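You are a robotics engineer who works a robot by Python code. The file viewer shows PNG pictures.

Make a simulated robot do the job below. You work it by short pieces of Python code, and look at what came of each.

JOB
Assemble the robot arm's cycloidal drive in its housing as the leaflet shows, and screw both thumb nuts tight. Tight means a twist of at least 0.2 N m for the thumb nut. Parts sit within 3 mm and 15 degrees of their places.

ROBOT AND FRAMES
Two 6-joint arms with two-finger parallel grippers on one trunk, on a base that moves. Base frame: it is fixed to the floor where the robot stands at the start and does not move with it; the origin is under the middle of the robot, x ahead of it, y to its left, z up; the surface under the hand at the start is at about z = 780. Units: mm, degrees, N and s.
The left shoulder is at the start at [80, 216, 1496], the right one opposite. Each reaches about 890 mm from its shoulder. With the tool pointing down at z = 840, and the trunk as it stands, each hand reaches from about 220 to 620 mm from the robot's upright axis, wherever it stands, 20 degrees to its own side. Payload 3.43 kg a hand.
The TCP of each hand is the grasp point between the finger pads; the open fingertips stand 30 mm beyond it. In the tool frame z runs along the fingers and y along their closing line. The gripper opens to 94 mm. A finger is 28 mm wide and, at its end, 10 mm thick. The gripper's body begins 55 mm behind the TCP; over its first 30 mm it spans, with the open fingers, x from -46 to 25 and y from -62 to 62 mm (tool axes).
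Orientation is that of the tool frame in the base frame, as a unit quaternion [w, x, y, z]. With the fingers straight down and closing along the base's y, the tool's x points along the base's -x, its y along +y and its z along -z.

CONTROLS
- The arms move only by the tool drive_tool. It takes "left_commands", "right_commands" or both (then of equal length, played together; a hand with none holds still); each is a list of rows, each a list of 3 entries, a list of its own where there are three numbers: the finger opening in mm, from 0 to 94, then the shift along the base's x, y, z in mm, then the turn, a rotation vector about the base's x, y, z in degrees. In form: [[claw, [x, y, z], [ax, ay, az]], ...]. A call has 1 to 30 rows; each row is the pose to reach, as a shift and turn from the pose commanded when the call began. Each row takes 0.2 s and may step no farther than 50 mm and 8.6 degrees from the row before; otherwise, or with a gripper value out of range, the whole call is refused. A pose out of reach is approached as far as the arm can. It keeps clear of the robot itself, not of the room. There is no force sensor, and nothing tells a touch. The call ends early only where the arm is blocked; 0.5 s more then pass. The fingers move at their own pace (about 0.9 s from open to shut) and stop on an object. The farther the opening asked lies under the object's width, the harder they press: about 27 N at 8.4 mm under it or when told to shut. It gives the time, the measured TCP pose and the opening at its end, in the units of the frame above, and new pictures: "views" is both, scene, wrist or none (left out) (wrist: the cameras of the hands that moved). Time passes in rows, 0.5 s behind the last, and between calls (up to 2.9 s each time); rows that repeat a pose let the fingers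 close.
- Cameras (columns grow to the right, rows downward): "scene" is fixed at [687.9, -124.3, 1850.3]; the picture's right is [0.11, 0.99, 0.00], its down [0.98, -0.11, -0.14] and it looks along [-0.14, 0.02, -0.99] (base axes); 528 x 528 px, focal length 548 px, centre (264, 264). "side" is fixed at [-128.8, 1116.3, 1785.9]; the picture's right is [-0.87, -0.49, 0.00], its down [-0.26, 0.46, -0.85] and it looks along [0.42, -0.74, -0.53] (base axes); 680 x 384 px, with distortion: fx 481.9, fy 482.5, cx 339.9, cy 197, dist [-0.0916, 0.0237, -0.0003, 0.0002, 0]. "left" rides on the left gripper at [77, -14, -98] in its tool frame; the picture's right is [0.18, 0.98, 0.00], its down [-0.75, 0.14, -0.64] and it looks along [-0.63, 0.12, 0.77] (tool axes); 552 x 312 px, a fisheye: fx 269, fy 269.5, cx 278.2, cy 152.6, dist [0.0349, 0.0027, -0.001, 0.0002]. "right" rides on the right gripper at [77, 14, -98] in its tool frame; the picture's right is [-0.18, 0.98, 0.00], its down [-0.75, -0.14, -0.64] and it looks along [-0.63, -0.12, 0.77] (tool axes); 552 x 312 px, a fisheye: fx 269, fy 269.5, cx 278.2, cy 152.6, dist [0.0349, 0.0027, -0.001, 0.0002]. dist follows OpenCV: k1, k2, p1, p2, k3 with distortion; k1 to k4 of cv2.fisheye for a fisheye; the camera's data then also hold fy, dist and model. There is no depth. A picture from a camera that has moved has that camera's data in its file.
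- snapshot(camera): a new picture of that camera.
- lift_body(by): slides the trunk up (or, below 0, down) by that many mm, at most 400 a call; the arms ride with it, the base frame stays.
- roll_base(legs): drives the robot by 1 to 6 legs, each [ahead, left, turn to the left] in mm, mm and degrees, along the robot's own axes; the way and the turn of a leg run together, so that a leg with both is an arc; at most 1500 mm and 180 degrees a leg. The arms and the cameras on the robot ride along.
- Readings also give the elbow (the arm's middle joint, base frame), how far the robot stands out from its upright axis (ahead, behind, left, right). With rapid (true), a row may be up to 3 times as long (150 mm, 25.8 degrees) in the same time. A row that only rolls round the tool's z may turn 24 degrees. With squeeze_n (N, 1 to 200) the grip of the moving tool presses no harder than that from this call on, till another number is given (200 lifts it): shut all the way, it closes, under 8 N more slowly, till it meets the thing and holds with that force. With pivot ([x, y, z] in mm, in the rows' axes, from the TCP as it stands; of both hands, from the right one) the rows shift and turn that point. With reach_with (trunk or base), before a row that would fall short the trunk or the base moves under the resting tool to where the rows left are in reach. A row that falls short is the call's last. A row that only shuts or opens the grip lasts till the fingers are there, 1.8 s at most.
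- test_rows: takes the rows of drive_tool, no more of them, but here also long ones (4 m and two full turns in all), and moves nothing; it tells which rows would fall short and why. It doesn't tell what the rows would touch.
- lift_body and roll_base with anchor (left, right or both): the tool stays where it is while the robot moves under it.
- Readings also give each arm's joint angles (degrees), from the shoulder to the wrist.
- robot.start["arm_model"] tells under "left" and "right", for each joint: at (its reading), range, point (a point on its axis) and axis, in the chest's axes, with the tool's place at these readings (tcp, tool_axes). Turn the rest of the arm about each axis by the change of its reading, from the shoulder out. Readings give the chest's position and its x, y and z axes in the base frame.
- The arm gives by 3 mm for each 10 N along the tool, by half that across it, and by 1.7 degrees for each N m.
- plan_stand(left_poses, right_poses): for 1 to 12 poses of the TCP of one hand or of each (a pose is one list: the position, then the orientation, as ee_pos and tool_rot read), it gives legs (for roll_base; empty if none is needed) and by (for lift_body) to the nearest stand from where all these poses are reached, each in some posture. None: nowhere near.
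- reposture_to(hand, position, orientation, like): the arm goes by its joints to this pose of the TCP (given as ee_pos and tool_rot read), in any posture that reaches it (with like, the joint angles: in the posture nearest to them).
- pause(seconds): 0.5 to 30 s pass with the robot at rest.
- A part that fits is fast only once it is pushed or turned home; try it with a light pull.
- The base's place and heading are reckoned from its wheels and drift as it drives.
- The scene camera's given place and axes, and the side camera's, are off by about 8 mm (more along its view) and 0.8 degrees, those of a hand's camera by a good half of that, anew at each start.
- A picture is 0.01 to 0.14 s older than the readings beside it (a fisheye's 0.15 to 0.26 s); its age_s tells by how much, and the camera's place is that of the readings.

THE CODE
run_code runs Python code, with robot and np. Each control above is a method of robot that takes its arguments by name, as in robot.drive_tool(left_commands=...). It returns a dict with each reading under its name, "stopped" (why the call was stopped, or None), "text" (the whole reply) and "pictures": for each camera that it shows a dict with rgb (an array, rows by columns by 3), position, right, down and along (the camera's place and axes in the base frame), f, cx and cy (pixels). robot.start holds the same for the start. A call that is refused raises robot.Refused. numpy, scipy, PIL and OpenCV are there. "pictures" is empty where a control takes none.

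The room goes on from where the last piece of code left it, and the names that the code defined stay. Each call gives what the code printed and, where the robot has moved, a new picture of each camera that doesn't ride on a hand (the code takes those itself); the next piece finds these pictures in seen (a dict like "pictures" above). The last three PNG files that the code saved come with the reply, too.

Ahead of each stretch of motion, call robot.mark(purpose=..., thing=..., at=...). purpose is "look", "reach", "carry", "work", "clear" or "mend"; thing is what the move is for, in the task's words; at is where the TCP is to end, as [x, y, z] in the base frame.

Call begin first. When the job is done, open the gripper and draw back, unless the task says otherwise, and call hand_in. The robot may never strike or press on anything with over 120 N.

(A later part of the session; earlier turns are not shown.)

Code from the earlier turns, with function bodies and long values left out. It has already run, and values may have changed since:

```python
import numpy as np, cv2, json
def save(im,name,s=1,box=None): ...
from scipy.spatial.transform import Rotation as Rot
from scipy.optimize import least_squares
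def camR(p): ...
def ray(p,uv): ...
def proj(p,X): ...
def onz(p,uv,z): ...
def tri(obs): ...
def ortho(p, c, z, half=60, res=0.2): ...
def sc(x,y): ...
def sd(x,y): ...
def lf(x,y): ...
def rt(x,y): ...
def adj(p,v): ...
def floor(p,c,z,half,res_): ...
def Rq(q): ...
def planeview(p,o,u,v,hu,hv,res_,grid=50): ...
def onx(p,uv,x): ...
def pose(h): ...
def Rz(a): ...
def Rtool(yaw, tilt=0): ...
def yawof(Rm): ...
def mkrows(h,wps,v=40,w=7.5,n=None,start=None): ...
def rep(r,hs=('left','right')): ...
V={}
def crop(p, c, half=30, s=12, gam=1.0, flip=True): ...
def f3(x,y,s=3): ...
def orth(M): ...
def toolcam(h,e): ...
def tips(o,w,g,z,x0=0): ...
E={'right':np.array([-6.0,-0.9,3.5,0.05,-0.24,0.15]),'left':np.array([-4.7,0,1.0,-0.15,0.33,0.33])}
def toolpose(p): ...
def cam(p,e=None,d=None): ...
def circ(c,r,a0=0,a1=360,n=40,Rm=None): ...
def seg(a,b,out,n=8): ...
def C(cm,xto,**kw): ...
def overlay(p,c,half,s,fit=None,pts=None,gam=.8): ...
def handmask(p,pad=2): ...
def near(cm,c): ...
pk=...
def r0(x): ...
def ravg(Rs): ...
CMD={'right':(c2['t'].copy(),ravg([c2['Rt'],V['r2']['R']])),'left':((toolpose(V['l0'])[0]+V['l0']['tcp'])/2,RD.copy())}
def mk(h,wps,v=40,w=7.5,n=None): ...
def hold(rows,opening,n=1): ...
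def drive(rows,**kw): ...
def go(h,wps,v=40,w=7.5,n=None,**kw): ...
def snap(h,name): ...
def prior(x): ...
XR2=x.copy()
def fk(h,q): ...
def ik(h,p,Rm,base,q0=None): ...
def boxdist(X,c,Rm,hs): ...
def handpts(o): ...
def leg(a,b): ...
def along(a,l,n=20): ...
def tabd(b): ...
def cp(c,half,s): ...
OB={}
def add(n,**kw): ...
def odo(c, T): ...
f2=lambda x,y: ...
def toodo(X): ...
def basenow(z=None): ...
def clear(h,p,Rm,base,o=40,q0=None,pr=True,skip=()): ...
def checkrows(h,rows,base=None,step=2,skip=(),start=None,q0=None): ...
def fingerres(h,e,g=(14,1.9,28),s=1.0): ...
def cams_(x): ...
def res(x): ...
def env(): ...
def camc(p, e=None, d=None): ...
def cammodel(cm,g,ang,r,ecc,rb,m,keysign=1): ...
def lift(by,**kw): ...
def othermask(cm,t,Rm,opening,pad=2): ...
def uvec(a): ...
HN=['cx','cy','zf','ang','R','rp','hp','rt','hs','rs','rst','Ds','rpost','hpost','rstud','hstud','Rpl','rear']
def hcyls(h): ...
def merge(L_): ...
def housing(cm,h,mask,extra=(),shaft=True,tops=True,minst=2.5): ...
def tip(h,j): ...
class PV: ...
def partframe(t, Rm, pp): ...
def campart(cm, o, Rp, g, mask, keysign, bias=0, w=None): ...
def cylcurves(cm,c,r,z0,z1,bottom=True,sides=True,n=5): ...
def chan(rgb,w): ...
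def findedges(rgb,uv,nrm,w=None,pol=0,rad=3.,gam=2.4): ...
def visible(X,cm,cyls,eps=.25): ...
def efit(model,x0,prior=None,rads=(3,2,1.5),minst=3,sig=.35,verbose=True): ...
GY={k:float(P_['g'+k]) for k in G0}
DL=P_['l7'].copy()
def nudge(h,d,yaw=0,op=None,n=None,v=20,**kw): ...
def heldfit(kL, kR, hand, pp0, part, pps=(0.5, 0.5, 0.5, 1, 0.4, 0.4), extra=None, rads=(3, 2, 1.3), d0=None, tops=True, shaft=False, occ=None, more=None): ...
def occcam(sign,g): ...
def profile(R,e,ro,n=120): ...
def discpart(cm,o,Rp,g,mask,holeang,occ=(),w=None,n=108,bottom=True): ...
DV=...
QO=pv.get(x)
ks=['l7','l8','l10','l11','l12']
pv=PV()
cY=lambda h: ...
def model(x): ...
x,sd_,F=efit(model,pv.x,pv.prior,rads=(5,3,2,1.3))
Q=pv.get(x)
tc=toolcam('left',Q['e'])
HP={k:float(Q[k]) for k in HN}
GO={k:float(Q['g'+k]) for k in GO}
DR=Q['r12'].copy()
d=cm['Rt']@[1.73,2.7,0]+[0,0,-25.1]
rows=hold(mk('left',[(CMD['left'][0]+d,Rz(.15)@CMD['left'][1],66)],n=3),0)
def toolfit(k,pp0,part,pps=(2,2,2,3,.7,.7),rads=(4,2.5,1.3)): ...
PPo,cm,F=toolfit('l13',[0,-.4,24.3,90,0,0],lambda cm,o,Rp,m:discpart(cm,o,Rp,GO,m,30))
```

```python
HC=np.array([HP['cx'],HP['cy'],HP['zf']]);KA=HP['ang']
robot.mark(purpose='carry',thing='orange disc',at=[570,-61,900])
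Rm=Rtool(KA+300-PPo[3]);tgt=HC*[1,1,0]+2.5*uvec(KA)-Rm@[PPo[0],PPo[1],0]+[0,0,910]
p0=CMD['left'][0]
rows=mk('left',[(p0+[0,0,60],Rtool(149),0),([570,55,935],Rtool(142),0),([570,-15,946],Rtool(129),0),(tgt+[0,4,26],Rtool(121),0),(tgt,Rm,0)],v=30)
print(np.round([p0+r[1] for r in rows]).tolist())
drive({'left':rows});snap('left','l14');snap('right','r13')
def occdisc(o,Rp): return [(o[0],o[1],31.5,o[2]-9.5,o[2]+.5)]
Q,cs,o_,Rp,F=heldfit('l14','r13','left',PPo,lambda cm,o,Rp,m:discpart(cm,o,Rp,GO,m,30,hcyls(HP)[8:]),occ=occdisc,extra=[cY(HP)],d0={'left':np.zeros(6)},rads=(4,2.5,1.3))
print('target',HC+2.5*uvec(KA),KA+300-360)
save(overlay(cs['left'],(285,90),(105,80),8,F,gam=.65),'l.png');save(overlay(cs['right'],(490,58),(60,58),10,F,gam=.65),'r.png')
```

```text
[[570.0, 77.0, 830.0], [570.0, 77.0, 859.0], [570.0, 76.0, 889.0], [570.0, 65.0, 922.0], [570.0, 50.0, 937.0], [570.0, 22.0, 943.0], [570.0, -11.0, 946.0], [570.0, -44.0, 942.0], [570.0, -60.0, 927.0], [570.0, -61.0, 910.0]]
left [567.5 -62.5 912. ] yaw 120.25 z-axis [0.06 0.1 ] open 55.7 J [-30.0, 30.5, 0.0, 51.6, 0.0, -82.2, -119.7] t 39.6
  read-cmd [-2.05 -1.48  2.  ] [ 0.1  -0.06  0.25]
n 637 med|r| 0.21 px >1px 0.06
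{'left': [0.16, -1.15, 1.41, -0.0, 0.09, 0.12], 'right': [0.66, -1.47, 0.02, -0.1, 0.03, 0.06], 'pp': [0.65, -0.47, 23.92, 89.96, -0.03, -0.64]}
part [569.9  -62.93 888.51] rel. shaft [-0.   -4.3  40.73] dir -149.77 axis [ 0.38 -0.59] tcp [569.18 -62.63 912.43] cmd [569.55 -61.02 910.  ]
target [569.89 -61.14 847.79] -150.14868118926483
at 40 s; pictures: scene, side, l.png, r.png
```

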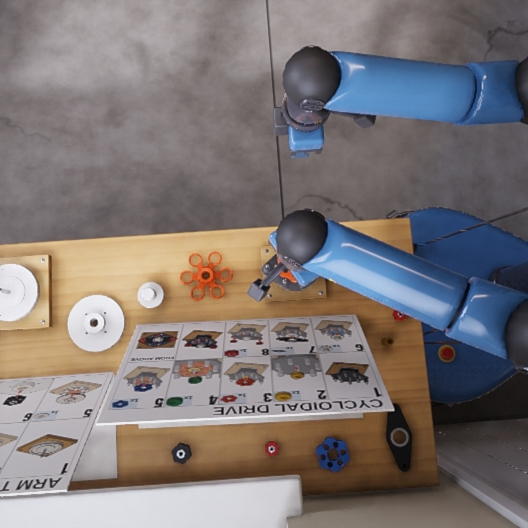

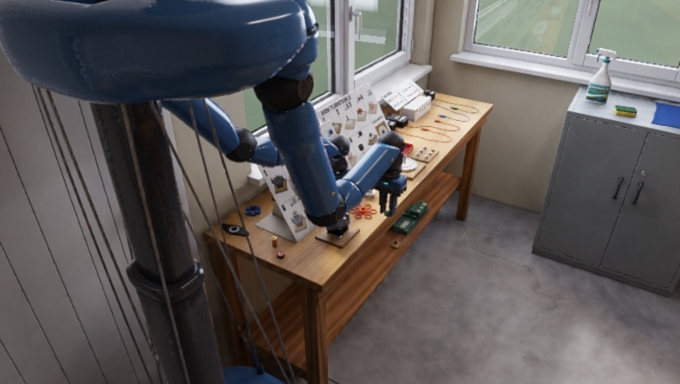

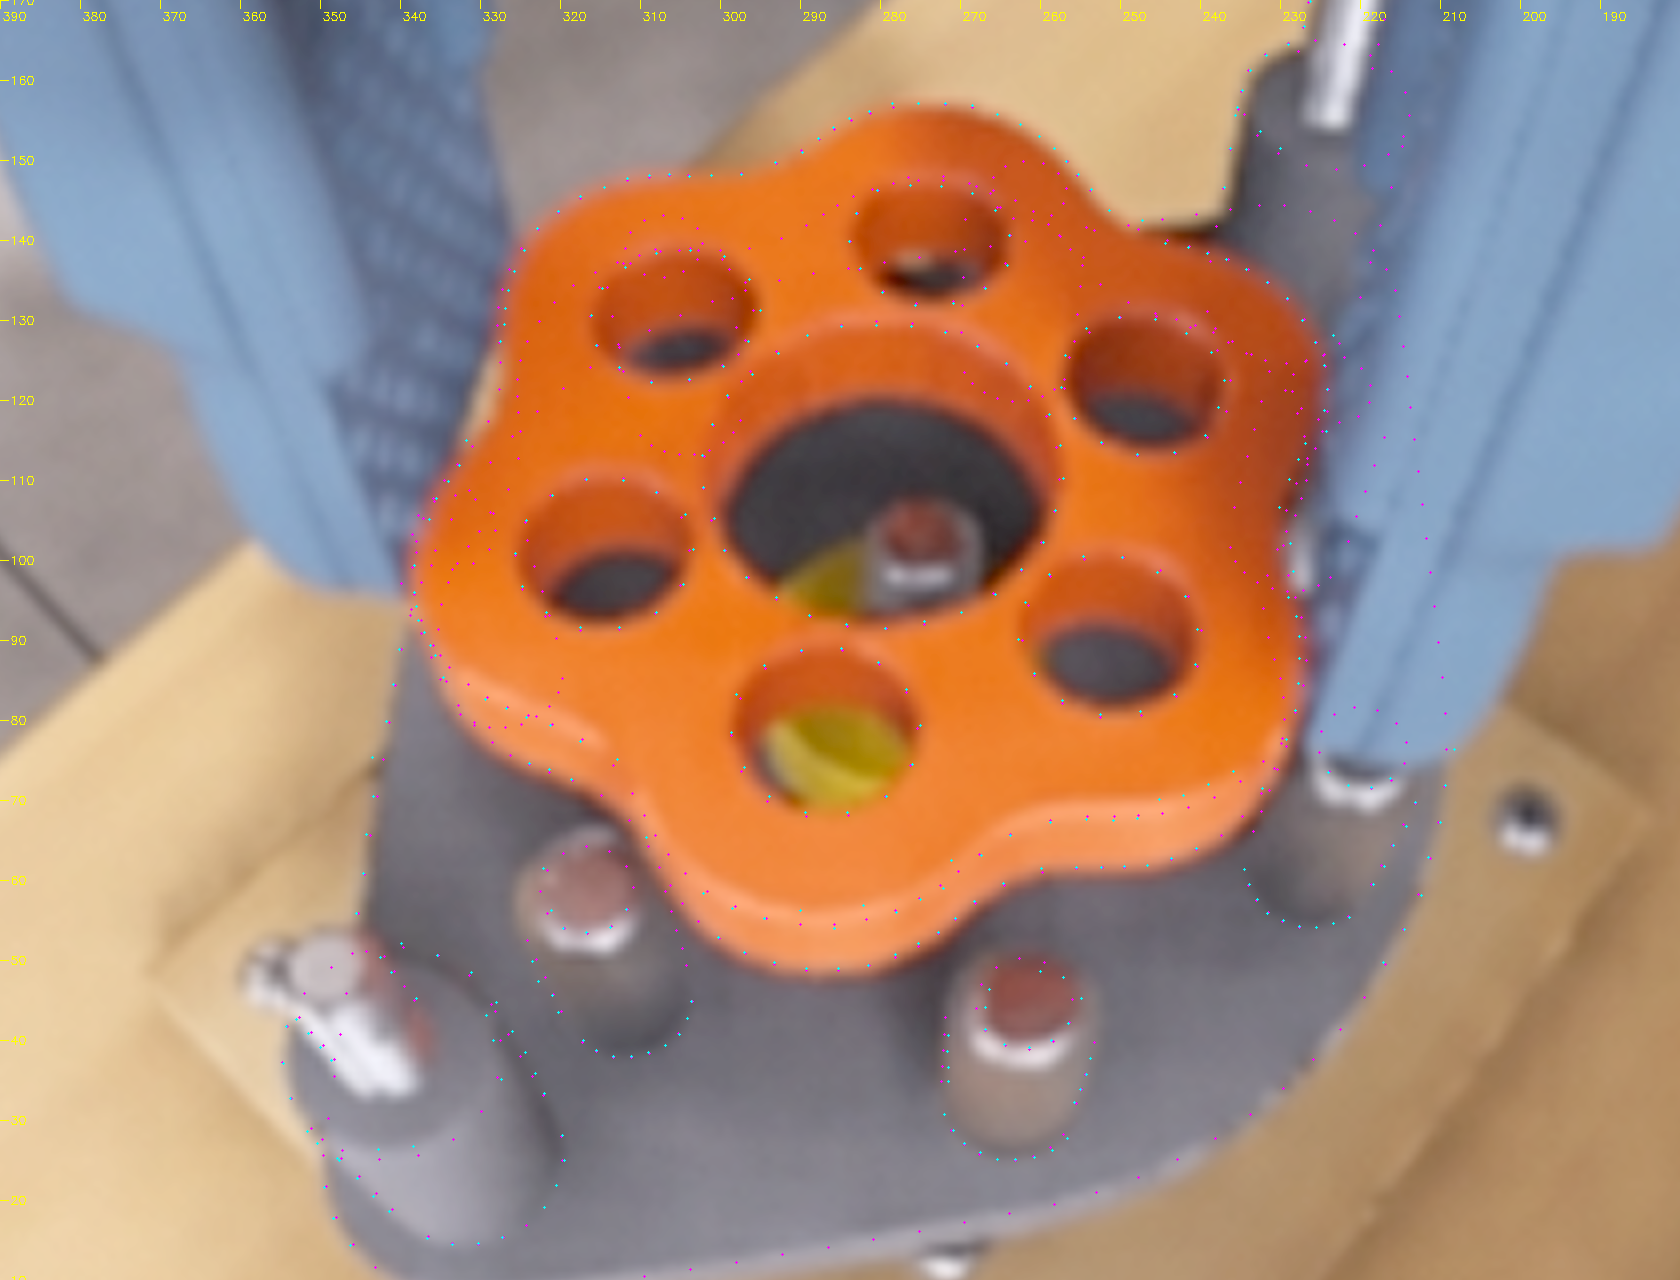

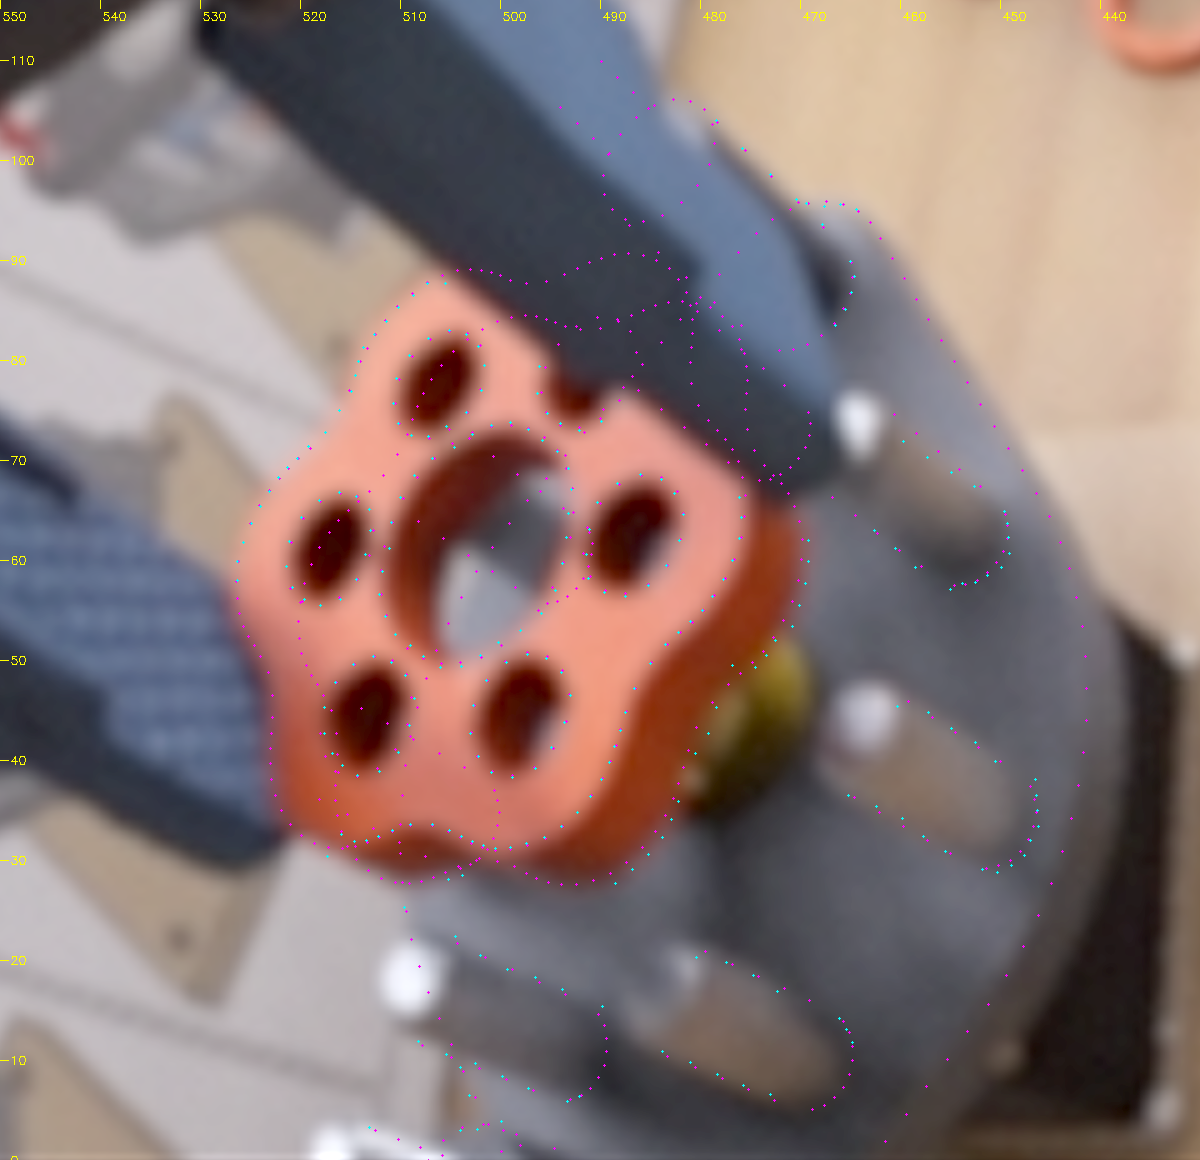

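```python
def m_(x):
    out=[]
    for k,d in(('l11',DV['l11']),('r12',DR)):
        cm=camc(V[k],None,d);xt=circ(x[:3],x[3],n=40);out.append(C(cm,xt,ok=visible(xt[0],cm,hcyls(HP),-1.5),mask=V[k]['mask']))
    return out
xy,sd_,_=efit(m_,list(HC+2.5*uvec(KA)+[0,0,10.3])+[10.5]);print('yellow top rel shaft',xy[:3]-HC,xy[3])
tg=(xy[:2]+(HC+2.5*uvec(KA))[:2])/2;d=np.r_[tg-o_[:2],0];print(d)
p0,R0=CMD['left'];R1=Rz(-0.38)@R0
go('left',[(p0+d+[0,0,-4],R1,0),(p0+d+[0,0,-12.4],R1,0)],v=4.2)
snap('left','l15');snap('right','r14')
Q,cs,o_,Rp,F=heldfit('l15','r14','left',Q['pp'],lambda cm,o,Rp,m:discpart(cm,o,Rp,GO,m,30,hcyls(HP)),occ=occdisc,extra=[cY(HP)],d0={'left':Q['left'],'right':Q['right']})
save(overlay(cs['left'],(285,100),(105,80),8,F,gam=.65),'l.png');save(overlay(cs['right'],(490,58),(60,58),10,F,gam=.65),'r.png')
```

```text
n 66 med|r| 0.13 px >1px 0.00
yellow top rel shaft [ 0.48 -2.79 10.42] 10.88306427106832
[0.24 1.66 0.  ]
left [566.9 -62.  898.6] yaw 119.74 z-axis [-0.04  0.16] open 55.7 J [-30.0, 31.1, 0.0, 48.1, 0.1, -79.4, -120.1] t 41.1
  read-cmd [-2.89 -2.64  1.  ] [0.16 0.04 0.12]
n 634 med|r| 0.22 px >1px 0.05
{'left': [0.12, -0.45, 1.58, -0.1, 0.07, 0.07], 'right': [0.56, -1.0, -0.33, -0.23, 0.08, 0.06], 'pp': [0.53, -0.43, 24.15, 90.02, -0.11, -0.54]}
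part [569.76 -60.97 875.48] rel. shaft [-0.14 -2.33 27.69] dir -150.22 axis [ 0.44 -0.39] tcp [569.16 -60.72 899.63] cmd [569.79 -59.36 897.6 ]
at 41 s; pictures: scene, side, l.png, r.png
```

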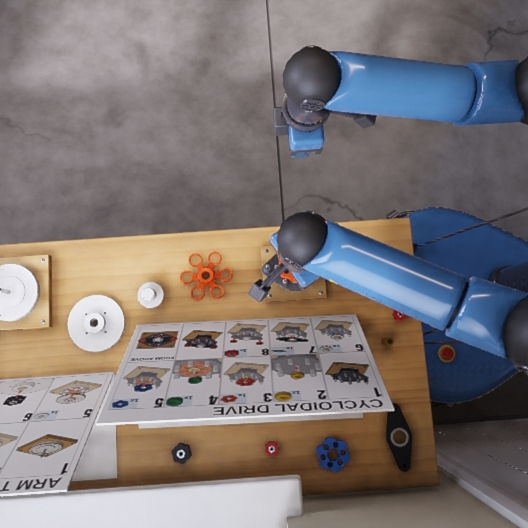

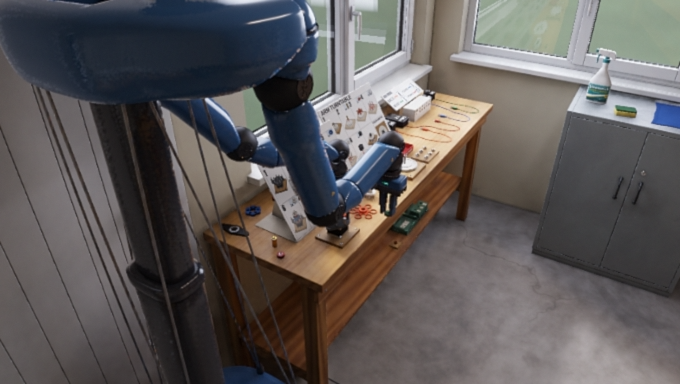

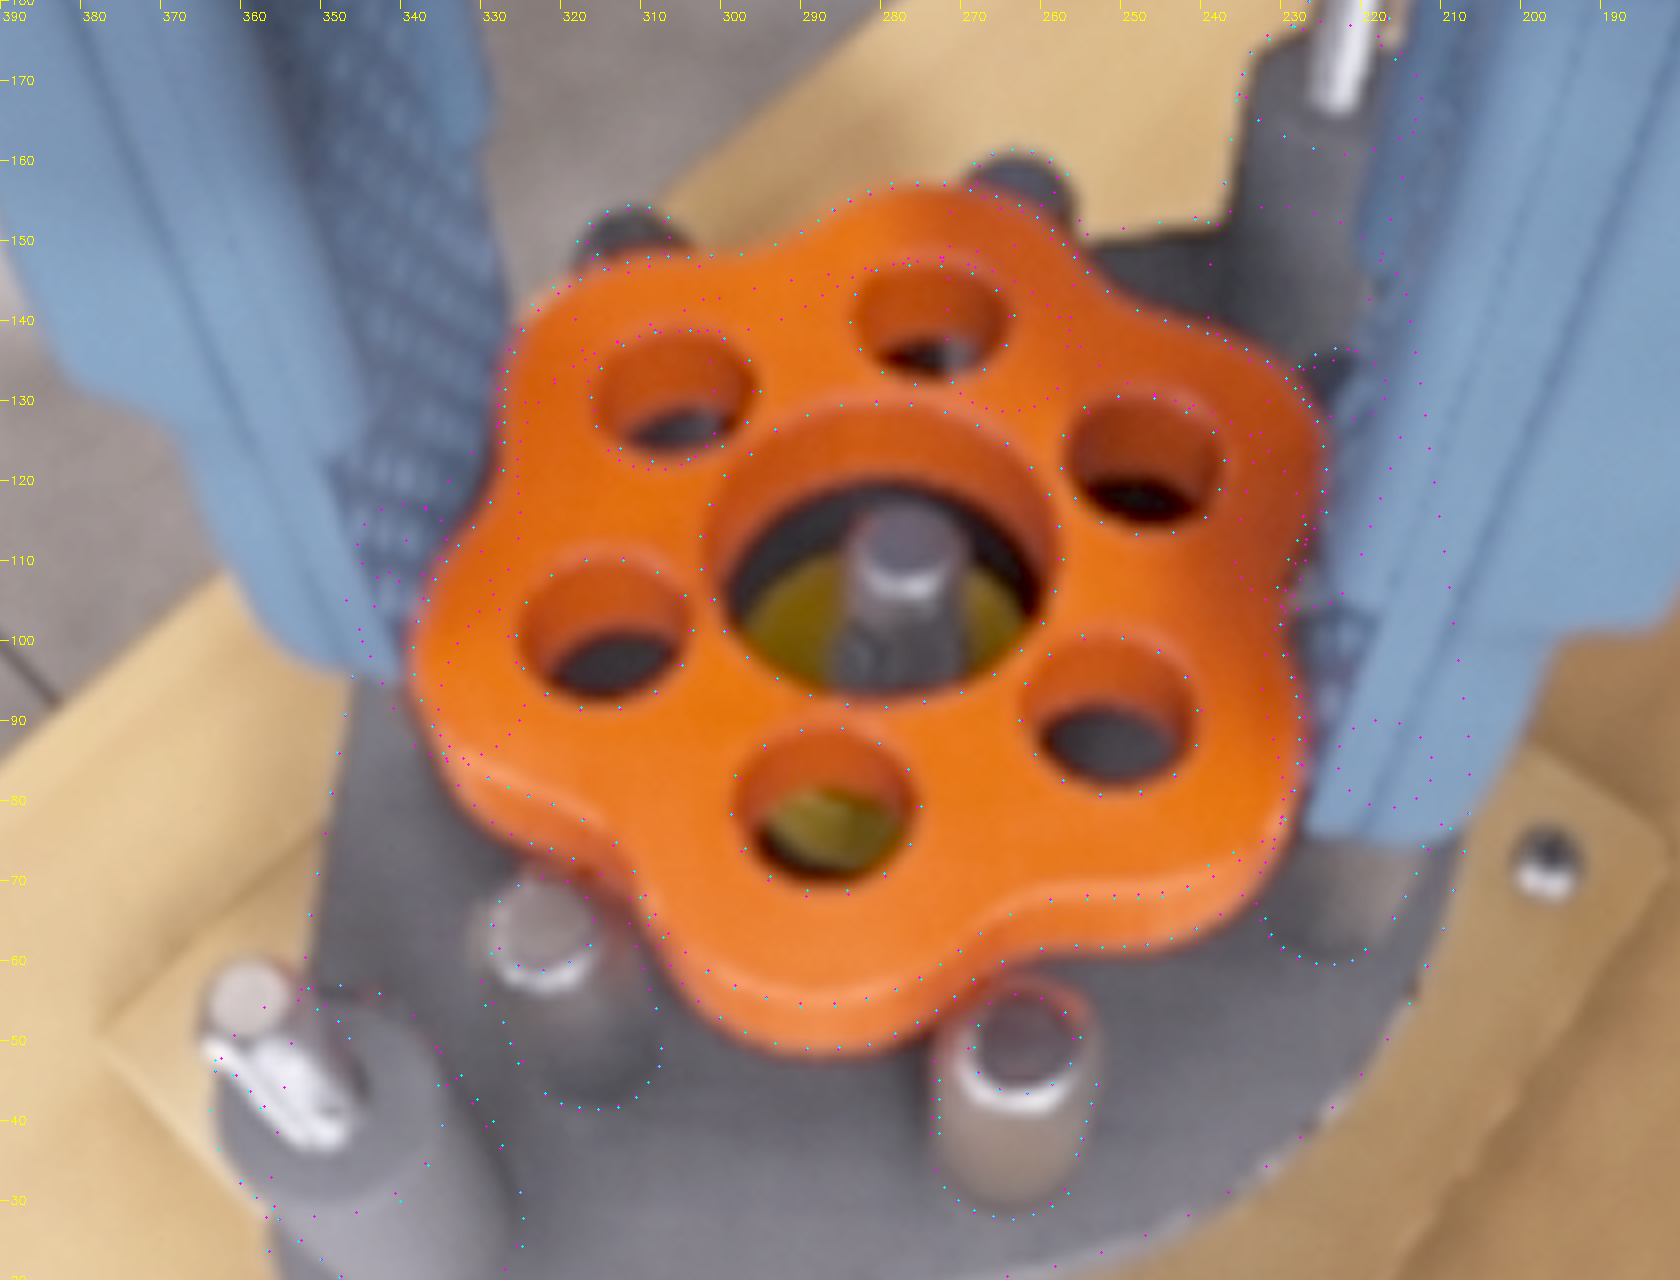

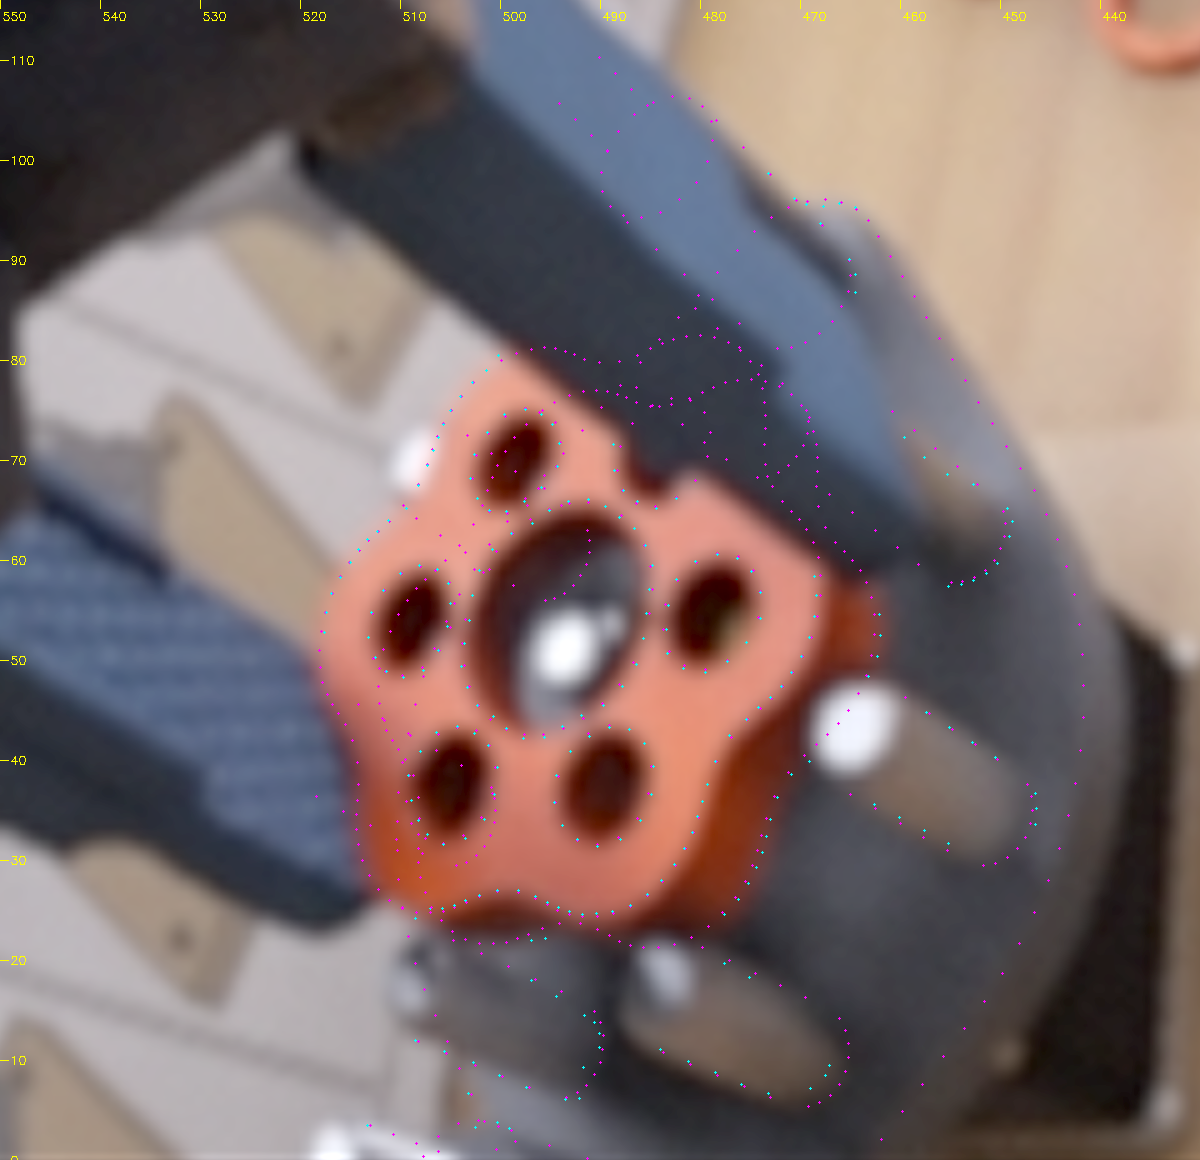

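```python
d=[.35,-.25,-.5]
drive({'left':[[0,d,[0,0,0]],[0,d,[0,0,0]],[63,d,[0,0,0]]]})
snap('left','l16');snap('right','r15')
def placedfit(keys,x0,part,sig=(1.5,1.5,6,3,3,3),extra=(),d0=None,rads=(4,2.5,1.3),more=None):
    # pose of a part lying in the housing: x,y,z,spin,tilts (world)
    pv=PV();pv.add('p',x0,sig)
    for k in keys: pv.add(k,(d0 or {}).get(k,np.zeros(6)),[1.5,1.5,1.2,.12,.12,.15])
    c0={k:camc(V[k],None,(d0 or {}).get(k)) for k in keys};mk_={}
    for k in keys:
        mk_[k]=V[k]['mask'].copy()
        for j in keys:
            if j!=k and np.hypot(*(c0[j]['t']-HC)[:2])<100: mk_[k]|=othermask(c0[k],c0[j]['t'],c0[j]['Rt'],V[j]['open'],1)
    def fr(p): return p[:3],Rot.from_rotvec(np.radians([p[4],p[5],0])).as_matrix()@Rz(p[3])
    def model(x):
        Q=pv.get(x);out=[]
        for k in keys:
            cm=camc(V[k],None,Q[k]);out+=housing(cm,HP,mk_[k],list(extra),shaft=False,tops=np.hypot(*(c0[k]['t']-HC)[:2])<100)+part(cm,*fr(Q['p']),mk_[k])
            if more: out+=more(cm,mk_[k])
        return out
    x,sd_,F=efit(model,pv.x,pv.prior,rads=rads);Q=pv.get(x);print({k:np.round(v,2).tolist() for k,v in Q.items()},'rel. shaft',Q['p'][:3]-HC)
    return Q,{k:camc(V[k],None,Q[k]) for k in keys},F
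save(np.hstack([crop(V['l16'],(285,95),(75,70),7,.7)[0],crop(V['r15'],(485,55),(49,49),10,.7)[0]]),'l.png')
```

```text
left [566.9 -62.2 898.5] yaw 119.74 z-axis [-0.04  0.16] open 62.4 J [-30.0, 31.2, 0.0, 48.0, 0.1, -79.3, -120.2] t 42.1
  read-cmd [-3.24 -2.59  1.4 ] [0.16 0.04 0.12]
at 42 s; pictures: scene, side
```

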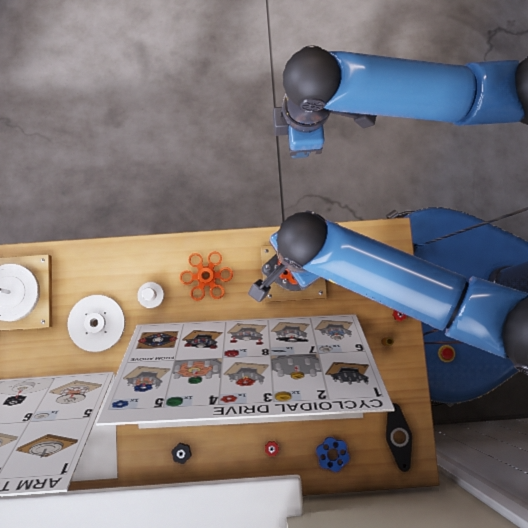

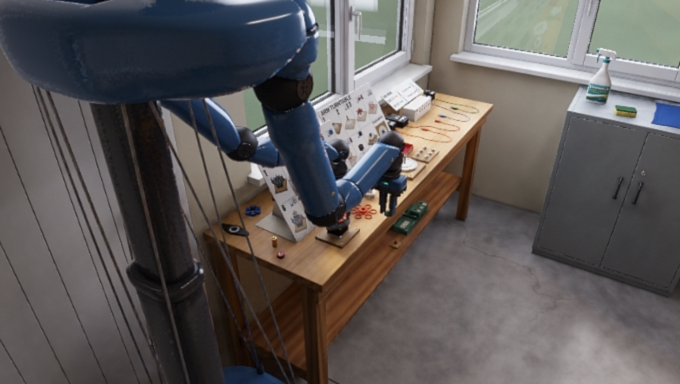

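```python
Qd,cs,F=placedfit(['l16','r15'],list(HC+2.5*uvec(KA)+[0,0,9.5])+[KA,0,0],lambda cm,o,Rp,m:discpart(cm,o,Rp,GO,m,30,hcyls(HP),bottom=False),extra=[(HC[0],HC[1]-2.5,31,HC[2],HC[2]+9.5)],d0={'l16':Q['left'],'r15':Q['right']})
save(np.hstack([overlay(cs['l16'],(285,95),(75,70),7,F,gam=.7),overlay(cs['r15'],(485,55),(49,49),10,F,gam=.7)]),'a.png')
```

```text
n 666 med|r| 0.25 px >1px 0.07
{'p': [569.74, -61.44, 857.83, -90.75, -0.05, 0.47], 'l16': [-0.07, -0.46, 1.49, -0.01, 0.16, 0.05], 'r15': [0.22, -0.63, 0.45, -0.25, -0.01, 0.07]} rel. shaft [-0.16 -2.8  10.04]
at 42 s; pictures: none, as the robot has not moved
```

View /workdir/runs/start0/a.png

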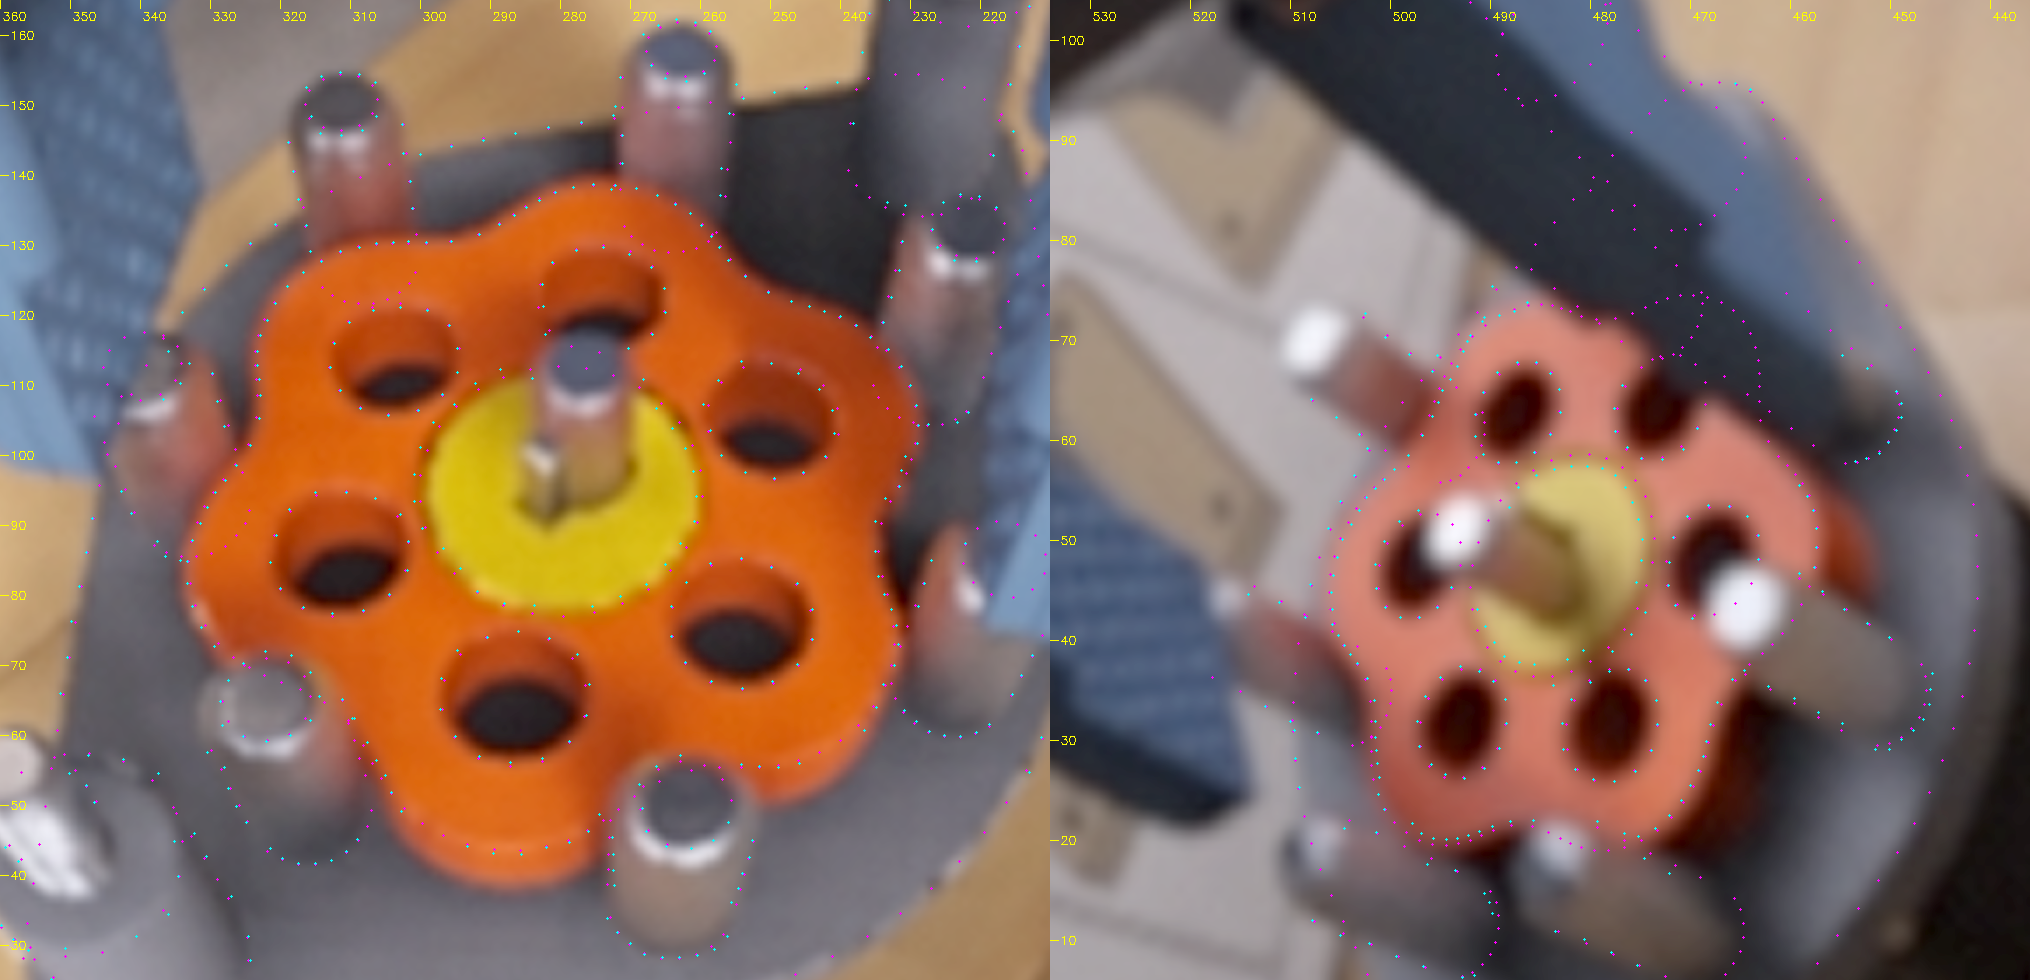

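```python
DR=Qd['r15'].copy();ORG=Qd['p'].copy()
CMD['left']=(cs['l16']['t'].copy(),CMD['left'][1]);CMD['right']=(cs['r15']['t'].copy(),cs['r15']['Rt'].copy())
c4=camc(V['l4']);c6=camc(V['l6'])
hb=[onz(c4,f3(*u),791) for u in[(1313,858),(1358,847),(1391,891)]];cb=onz(c4,f3(1346,899),791);print(cb,[(round(float(np.hypot(*(h-cb)[:2])),1),round(float(np.degrees(np.arctan2((h-cb)[1],(h-cb)[0]))),1)) for h in hb])
ab=np.degrees(np.angle(np.mean([np.exp(6j*np.arctan2((h-cb)[1],(h-cb)[0])) for h in hb])))/6
def brightmask(p): return cv2.dilate((p['rgb'].min(2)>150).astype(np.uint8),np.ones((5,5),np.uint8))>0
xb_,sd_,F=efit(lambda x:sum([discpart(c,np.array([x[0],x[1],791]),Rz(x[2]),GO,brightmask(c),0,bottom=False) for c in(c4,c6)],[]),[cb[0],cb[1],ab],rads=(4,2.5,1.5));print('blue',xb_,sd_);BD=xb_
# green cam in the right hand
GG=dict(GY);ksr=['r3','r4','r5','r15']
pv=PV();pv.add('pp',[.2,-1.6,21.9,-103.3,0,0],[3,3,1.0,5,.4,.4])
for k,v in GG.items(): pv.add('g'+k,v,.15)
def model(x):
    Q=pv.get(x);g={k:Q['g'+k] for k in GG};cm=camc(V['r15']);o,Rp=partframe(cm['t'],cm['Rt'],Q['pp'])
    return sum([campart(dict(cm,rgb=V[k]['rgb']),o,Rp,g,handmask(V['r15'],0),1) for k in ksr],[])
x,sd_,F2=efit(model,pv.x,pv.prior);Qg=pv.get(x);print({k:np.round(v,2).tolist() for k,v in Qg.items()},sd_[:6])
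save(np.hstack([overlay(c4,proj(c4,cb),40,9,F),overlay(camc(V['r15']),(280,108),30,12,F2)]),'a.png')
```

```text
[912.15 -10.14 791.  ] [(18.0, -140.5), (18.8, 158.8), (18.6, 96.4)]
n 256 med|r| 0.43 px >1px 0.22
blue [913.83 -11.61 -20.69] [0.04 0.05 0.17]
n 330 med|r| 0.15 px >1px 0.03
{'pp': [0.7, -1.72, 21.67, -111.24, 0.2, 0.87], 'gr': 10.41, 'gecc': 2.34, 'grb': 4.52, 'gh': 10.63, 'gkw': 2.22, 'gkl': 6.72} [0.43 0.1  0.73 0.4  0.25 0.25]
at 42 s; pictures: a.png
```

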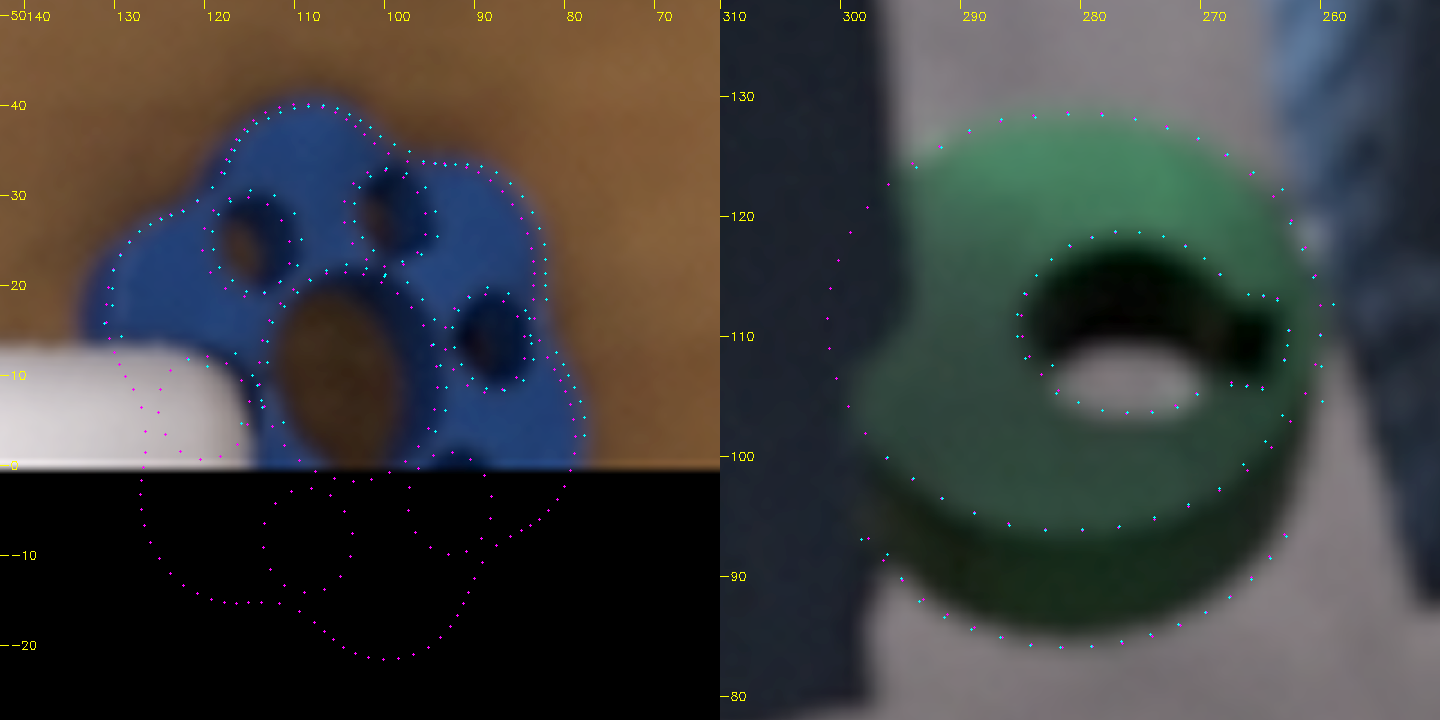

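```python
cm=camc(V['r15']);ims=[]
def partview(cm,o,Rp,half=13,res_=.06):
    n=int(2*half/res_);a=(np.arange(n)-(n-1)/2)*res_
    X=o+a[None,:,None]*Rp[:,0]-a[:,None,None]*Rp[:,1];uv=proj(cm,X).astype(np.float32);im=cv2.remap(cm['rgb'],uv[...,0],uv[...,1],cv2.INTER_CUBIC);im=(255*(im/255.)**.6).astype(np.uint8)
    im[n//2,::4]=255;im[::4,n//2]=255;return im
_fe=findedges
for k in('r3','r4','r5','r15'):
    c=dict(cm,rgb=V[k]['rgb']);outp=[]
    for gm in(1.0,1.7,2.4):
        findedges=lambda *a,gm=gm:_fe(*a,gam=gm)
        pv=PV();pv.add('pp',[.7,-1.7,21.7,-107,0,0],[3,3,.01,8,.01,.01])
        for kk,v in GY.items(): pv.add('g'+kk,v,.3)
        def model(x):
            Q=pv.get(x);return campart(c,*partframe(cm['t'],cm['Rt'],Q['pp']),{kk:Q['g'+kk] for kk in GY},handmask(V['r15'],0),1)
        x,_,_=efit(model,pv.x,pv.prior,verbose=False);outp.append(np.round(x[[0,1,3,6,7,8,10]],2).tolist())
    print(k,outp);ims.append(partview(c,*partframe(cm['t'],cm['Rt'],np.array([x[0],x[1],21.7,-108,0,0]))))
findedges=_fe
save(np.hstack(ims),'a.png')
```

```text
r3 [[0.87, -1.95, -108.04, 10.33, 2.43, 4.15, 1.94], [0.79, -1.95, -108.9, 10.36, 2.47, 4.37, 2.12], [0.73, -1.96, -109.58, 10.4, 2.49, 4.51, 2.23]]
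r4 [[0.92, -1.71, -109.96, 10.31, 2.33, 4.3, 1.92], [0.79, -1.69, -110.46, 10.35, 2.28, 4.39, 2.09], [0.68, -1.66, -110.98, 10.4, 2.17, 4.44, 2.19]]
r5 [[0.91, -1.64, -110.08, 10.29, 2.39, 4.35, 1.85], [0.79, -1.65, -110.56, 10.32, 2.32, 4.46, 2.08], [0.69, -1.65, -111.26, 10.36, 2.29, 4.52, 2.19]]
r15 [[0.91, -1.63, -110.26, 10.28, 2.33, 4.34, 1.85], [0.79, -1.64, -110.63, 10.32, 2.28, 4.46, 2.08], [0.69, -1.63, -111.08, 10.35, 2.24, 4.52, 2.21]]
at 42 s; pictures: a.png
```

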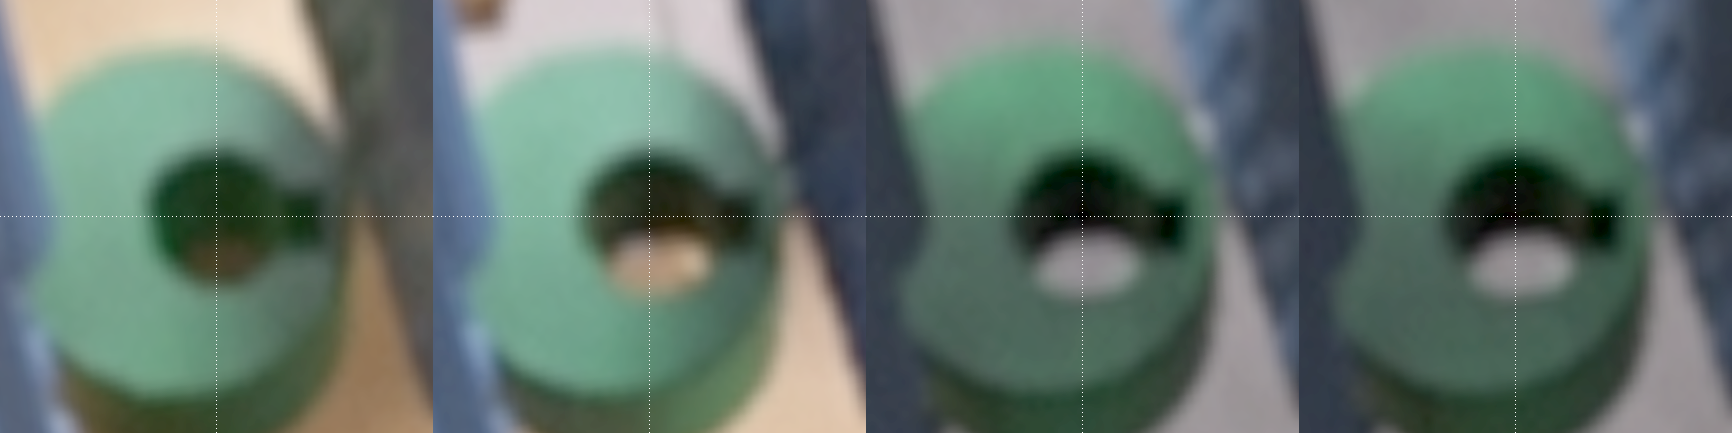

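```python
def moved(c,T,c0):  # rigid shift of a camera: dx,dy,dz, yaw about c0
    Rm=Rz(T[3]);q=dict(c);q['position']=Rm@(c['position']-c0)+c0+T[:3]
    for k in('right','down','along'):q[k]=Rm@c[k]
    q['t']=Rm@(c['t']-c0)+c0+T[:3];q['Rt']=Rm@c['Rt'];return q
def starpart(cm,Q,m,k):
    out=[];L1=[];L2=[];ok=[]
    for j in range(6):
        u=uvec(Q['sa']+60*j);c=Q['s']+Q['sR']*u;a=near(cm,c)
        xt=circ(c,Q['sro'],a+95,a+265,n=12);L1.append(xt);ok.append(xt[2]@u>-.6);L2.append(circ(c,Q['sri'],a-85,a+85,n=12))
    hub=[(Q['s'][0],Q['s'][1],17,Q['s'][2],Q['s'][2]+11)]
    x1,x2=merge(L1),merge(L2)
    return [C(cm,x1,w=(1,-1,0),pol=-1,mask=m,ok=np.concatenate(ok)&visible(x1[0],cm,hub)),C(cm,x2,w=(1,-1,0),pol=1,mask=m,ok=visible(x2[0],cm,hub))]
c0=np.array([541.6,-48.5,0]);T0=np.r_[HC[:2]-c0[:2],-1,2.2];tr=lambda X:Rz(T0[3])@(np.array(X)-c0)+c0+T0[:3]
kA=['r0','r1','r2','r3','r4'];kB=['r5','r12']
pv=PV();pv.add('T',T0,[5,5,1.5,1]);pv.add('e',E['right'],[.7,.7,.7,.15,.15,.15])
for i,k in enumerate(kA): pv.add(k,XR2[6+6*i:12+6*i] if i<4 else np.zeros(6),[.9,.9,.9,.09,.09,.09],0)
pv.add('r5',np.zeros(6),[3,3,1.2,.09,.09,.3]);pv.add('r12',DR,[2,2,1,.09,.09,.2],0)
pv.add('s',tr([528.6,-217,787.5]));pv.add('sa',148.2+2.2);pv.add('sR',38.2);pv.add('sro',13.6);pv.add('sri',10)
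pv.add('g',tr([492.5,-327.5,794]));pv.add('gr',10.5);pv.add('g3',[0,.8],1);pv.add('o',tr([556.5,-323.4,807]));pv.add('or',24.8);pv.add('oz',830.5);pv.add('ohr',11.1)
def cams2(Q): 
    cs={k:moved(cam(V[k],Q['e'],Q[k]),Q['T'],c0) for k in kA};cs['r5']=cam(V['r5'],Q['e'],Q['r5']);cs['r12']=camc(V['r12'],Q['e'],Q['r12']);return cs
# coarse start from picked points
def rs(x):
    Q=pv.get(x);cs=cams2(Q);r=[pv.prior(x)]
    for k in('r4','r5'):
        for j in range(7): r.append((proj(cs[k],tip(HP,j))-OB['pin%d'%j][k])/.5)
    for k in('r0','r1','r2','r4','r5'): r.append((proj(cs[k],Q['s']+[0,0,10])-OB['star'][k])/.5)
    for k,u in zip(kA,pk['g']): r.append((proj(cs[k],Q['g'])-u)/.5)
    for k in('r0','r1','r4'): r.append((proj(cs[k],np.r_[Q['o'][:2],Q['oz']])-OB['outtop'][k])/.5)
    r.append((x-np.array(pv.x))/30);return np.concatenate(r)
xs=least_squares(rs,pv.x).x
def model(x):
    Q=pv.get(x);cs=cams2(Q);out=[]
    for k,cm in cs.items():
        m=V[k]['mask'];out+=starpart(cm,Q,m,k)
        if k in('r4','r5','r12'): out+=housing(cm,HP,m,[cY(HP)] if k=='r12' else [],tops=False)
        if k in kA[:4]: out.append(C(cm,circ(Q['g']+(np.r_[Q['g3'],0] if k=='r3' else 0),Q['gr'],n=40),mask=m))
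        if k in kA:
            c=Q['o'];a=near(cm,c);out+=[C(cm,merge([circ(c,Q['or'],a+45,a+140,n=14),circ(c,Q['or'],a-140,a-45,n=14)]),w=(0,0,1),pol=-1,mask=m)]
            if k in('r0','r1','r4'): out.append(C(cm,circ([c[0],c[1],Q['oz']],Q['ohr'],n=30),w=(0,0,1),pol=-1,mask=m))
    return out
x,sd_,F=efit(model,xs,pv.prior,rads=(3,2,1.5,1.2));Q=pv.get(x);S_=pv.get(sd_);print({k:np.round(v,2).tolist() for k,v in Q.items()});print(S_['g'],S_['sR'],S_['gr'])
cs=cams2(Q);print('green top in tool',(Q['g']+np.r_[Q['g3'],0]-cs['r3']['t'])@cs['r3']['Rt']);QS=Q;csS=cs
print('orange width',2*profile(GO['R'],GO['e'],GO['ro'],720)[0][:,0].max())
```

```text
n 1707 med|r| 0.16 px >1px 0.01
{'T': [27.09, -13.8, -0.75, 2.47], 'e': [-7.35, -0.19, 3.0, 0.49, 0.02, 0.3], 'r0': [0.75, 1.0, 1.77, -0.02, -0.06, 0.11], 'r1': [-1.86, -0.17, -0.89, 0.06, 0.03, -0.01], 'r2': [0.96, -0.3, -1.27, 0.04, 0.0, -0.09], 'r3': [-0.41, -0.32, -0.49, 0.0, -0.07, 0.04], 'r4': [0.52, -0.32, 0.98, -0.03, -0.06, -0.04], 'r5': [-0.39, -0.35, 0.05, 0.09, 0.03, -0.13], 'r12': [0.89, -0.91, 0.29, 0.05, 0.03, -0.02], 's': [564.87, -230.48, 787.37], 'sa': 150.59, 'sR': 38.19, 'sro': 13.75, 'sri': 10.21, 'g': [533.26, -343.63, 792.69], 'gr': 10.72, 'g3': [0.11, 0.79], 'o': [596.44, -336.74, 807.09], 'or': 24.48, 'oz': 830.95, 'ohr': 10.84}
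[0.36 0.36 0.72] 0.06062392802554644 0.05700258453210444
green top in tool [-1.97  0.15 24.1 ]
orange width 56.84662859928694
at 42 s; pictures: none, as the robot has not moved
```

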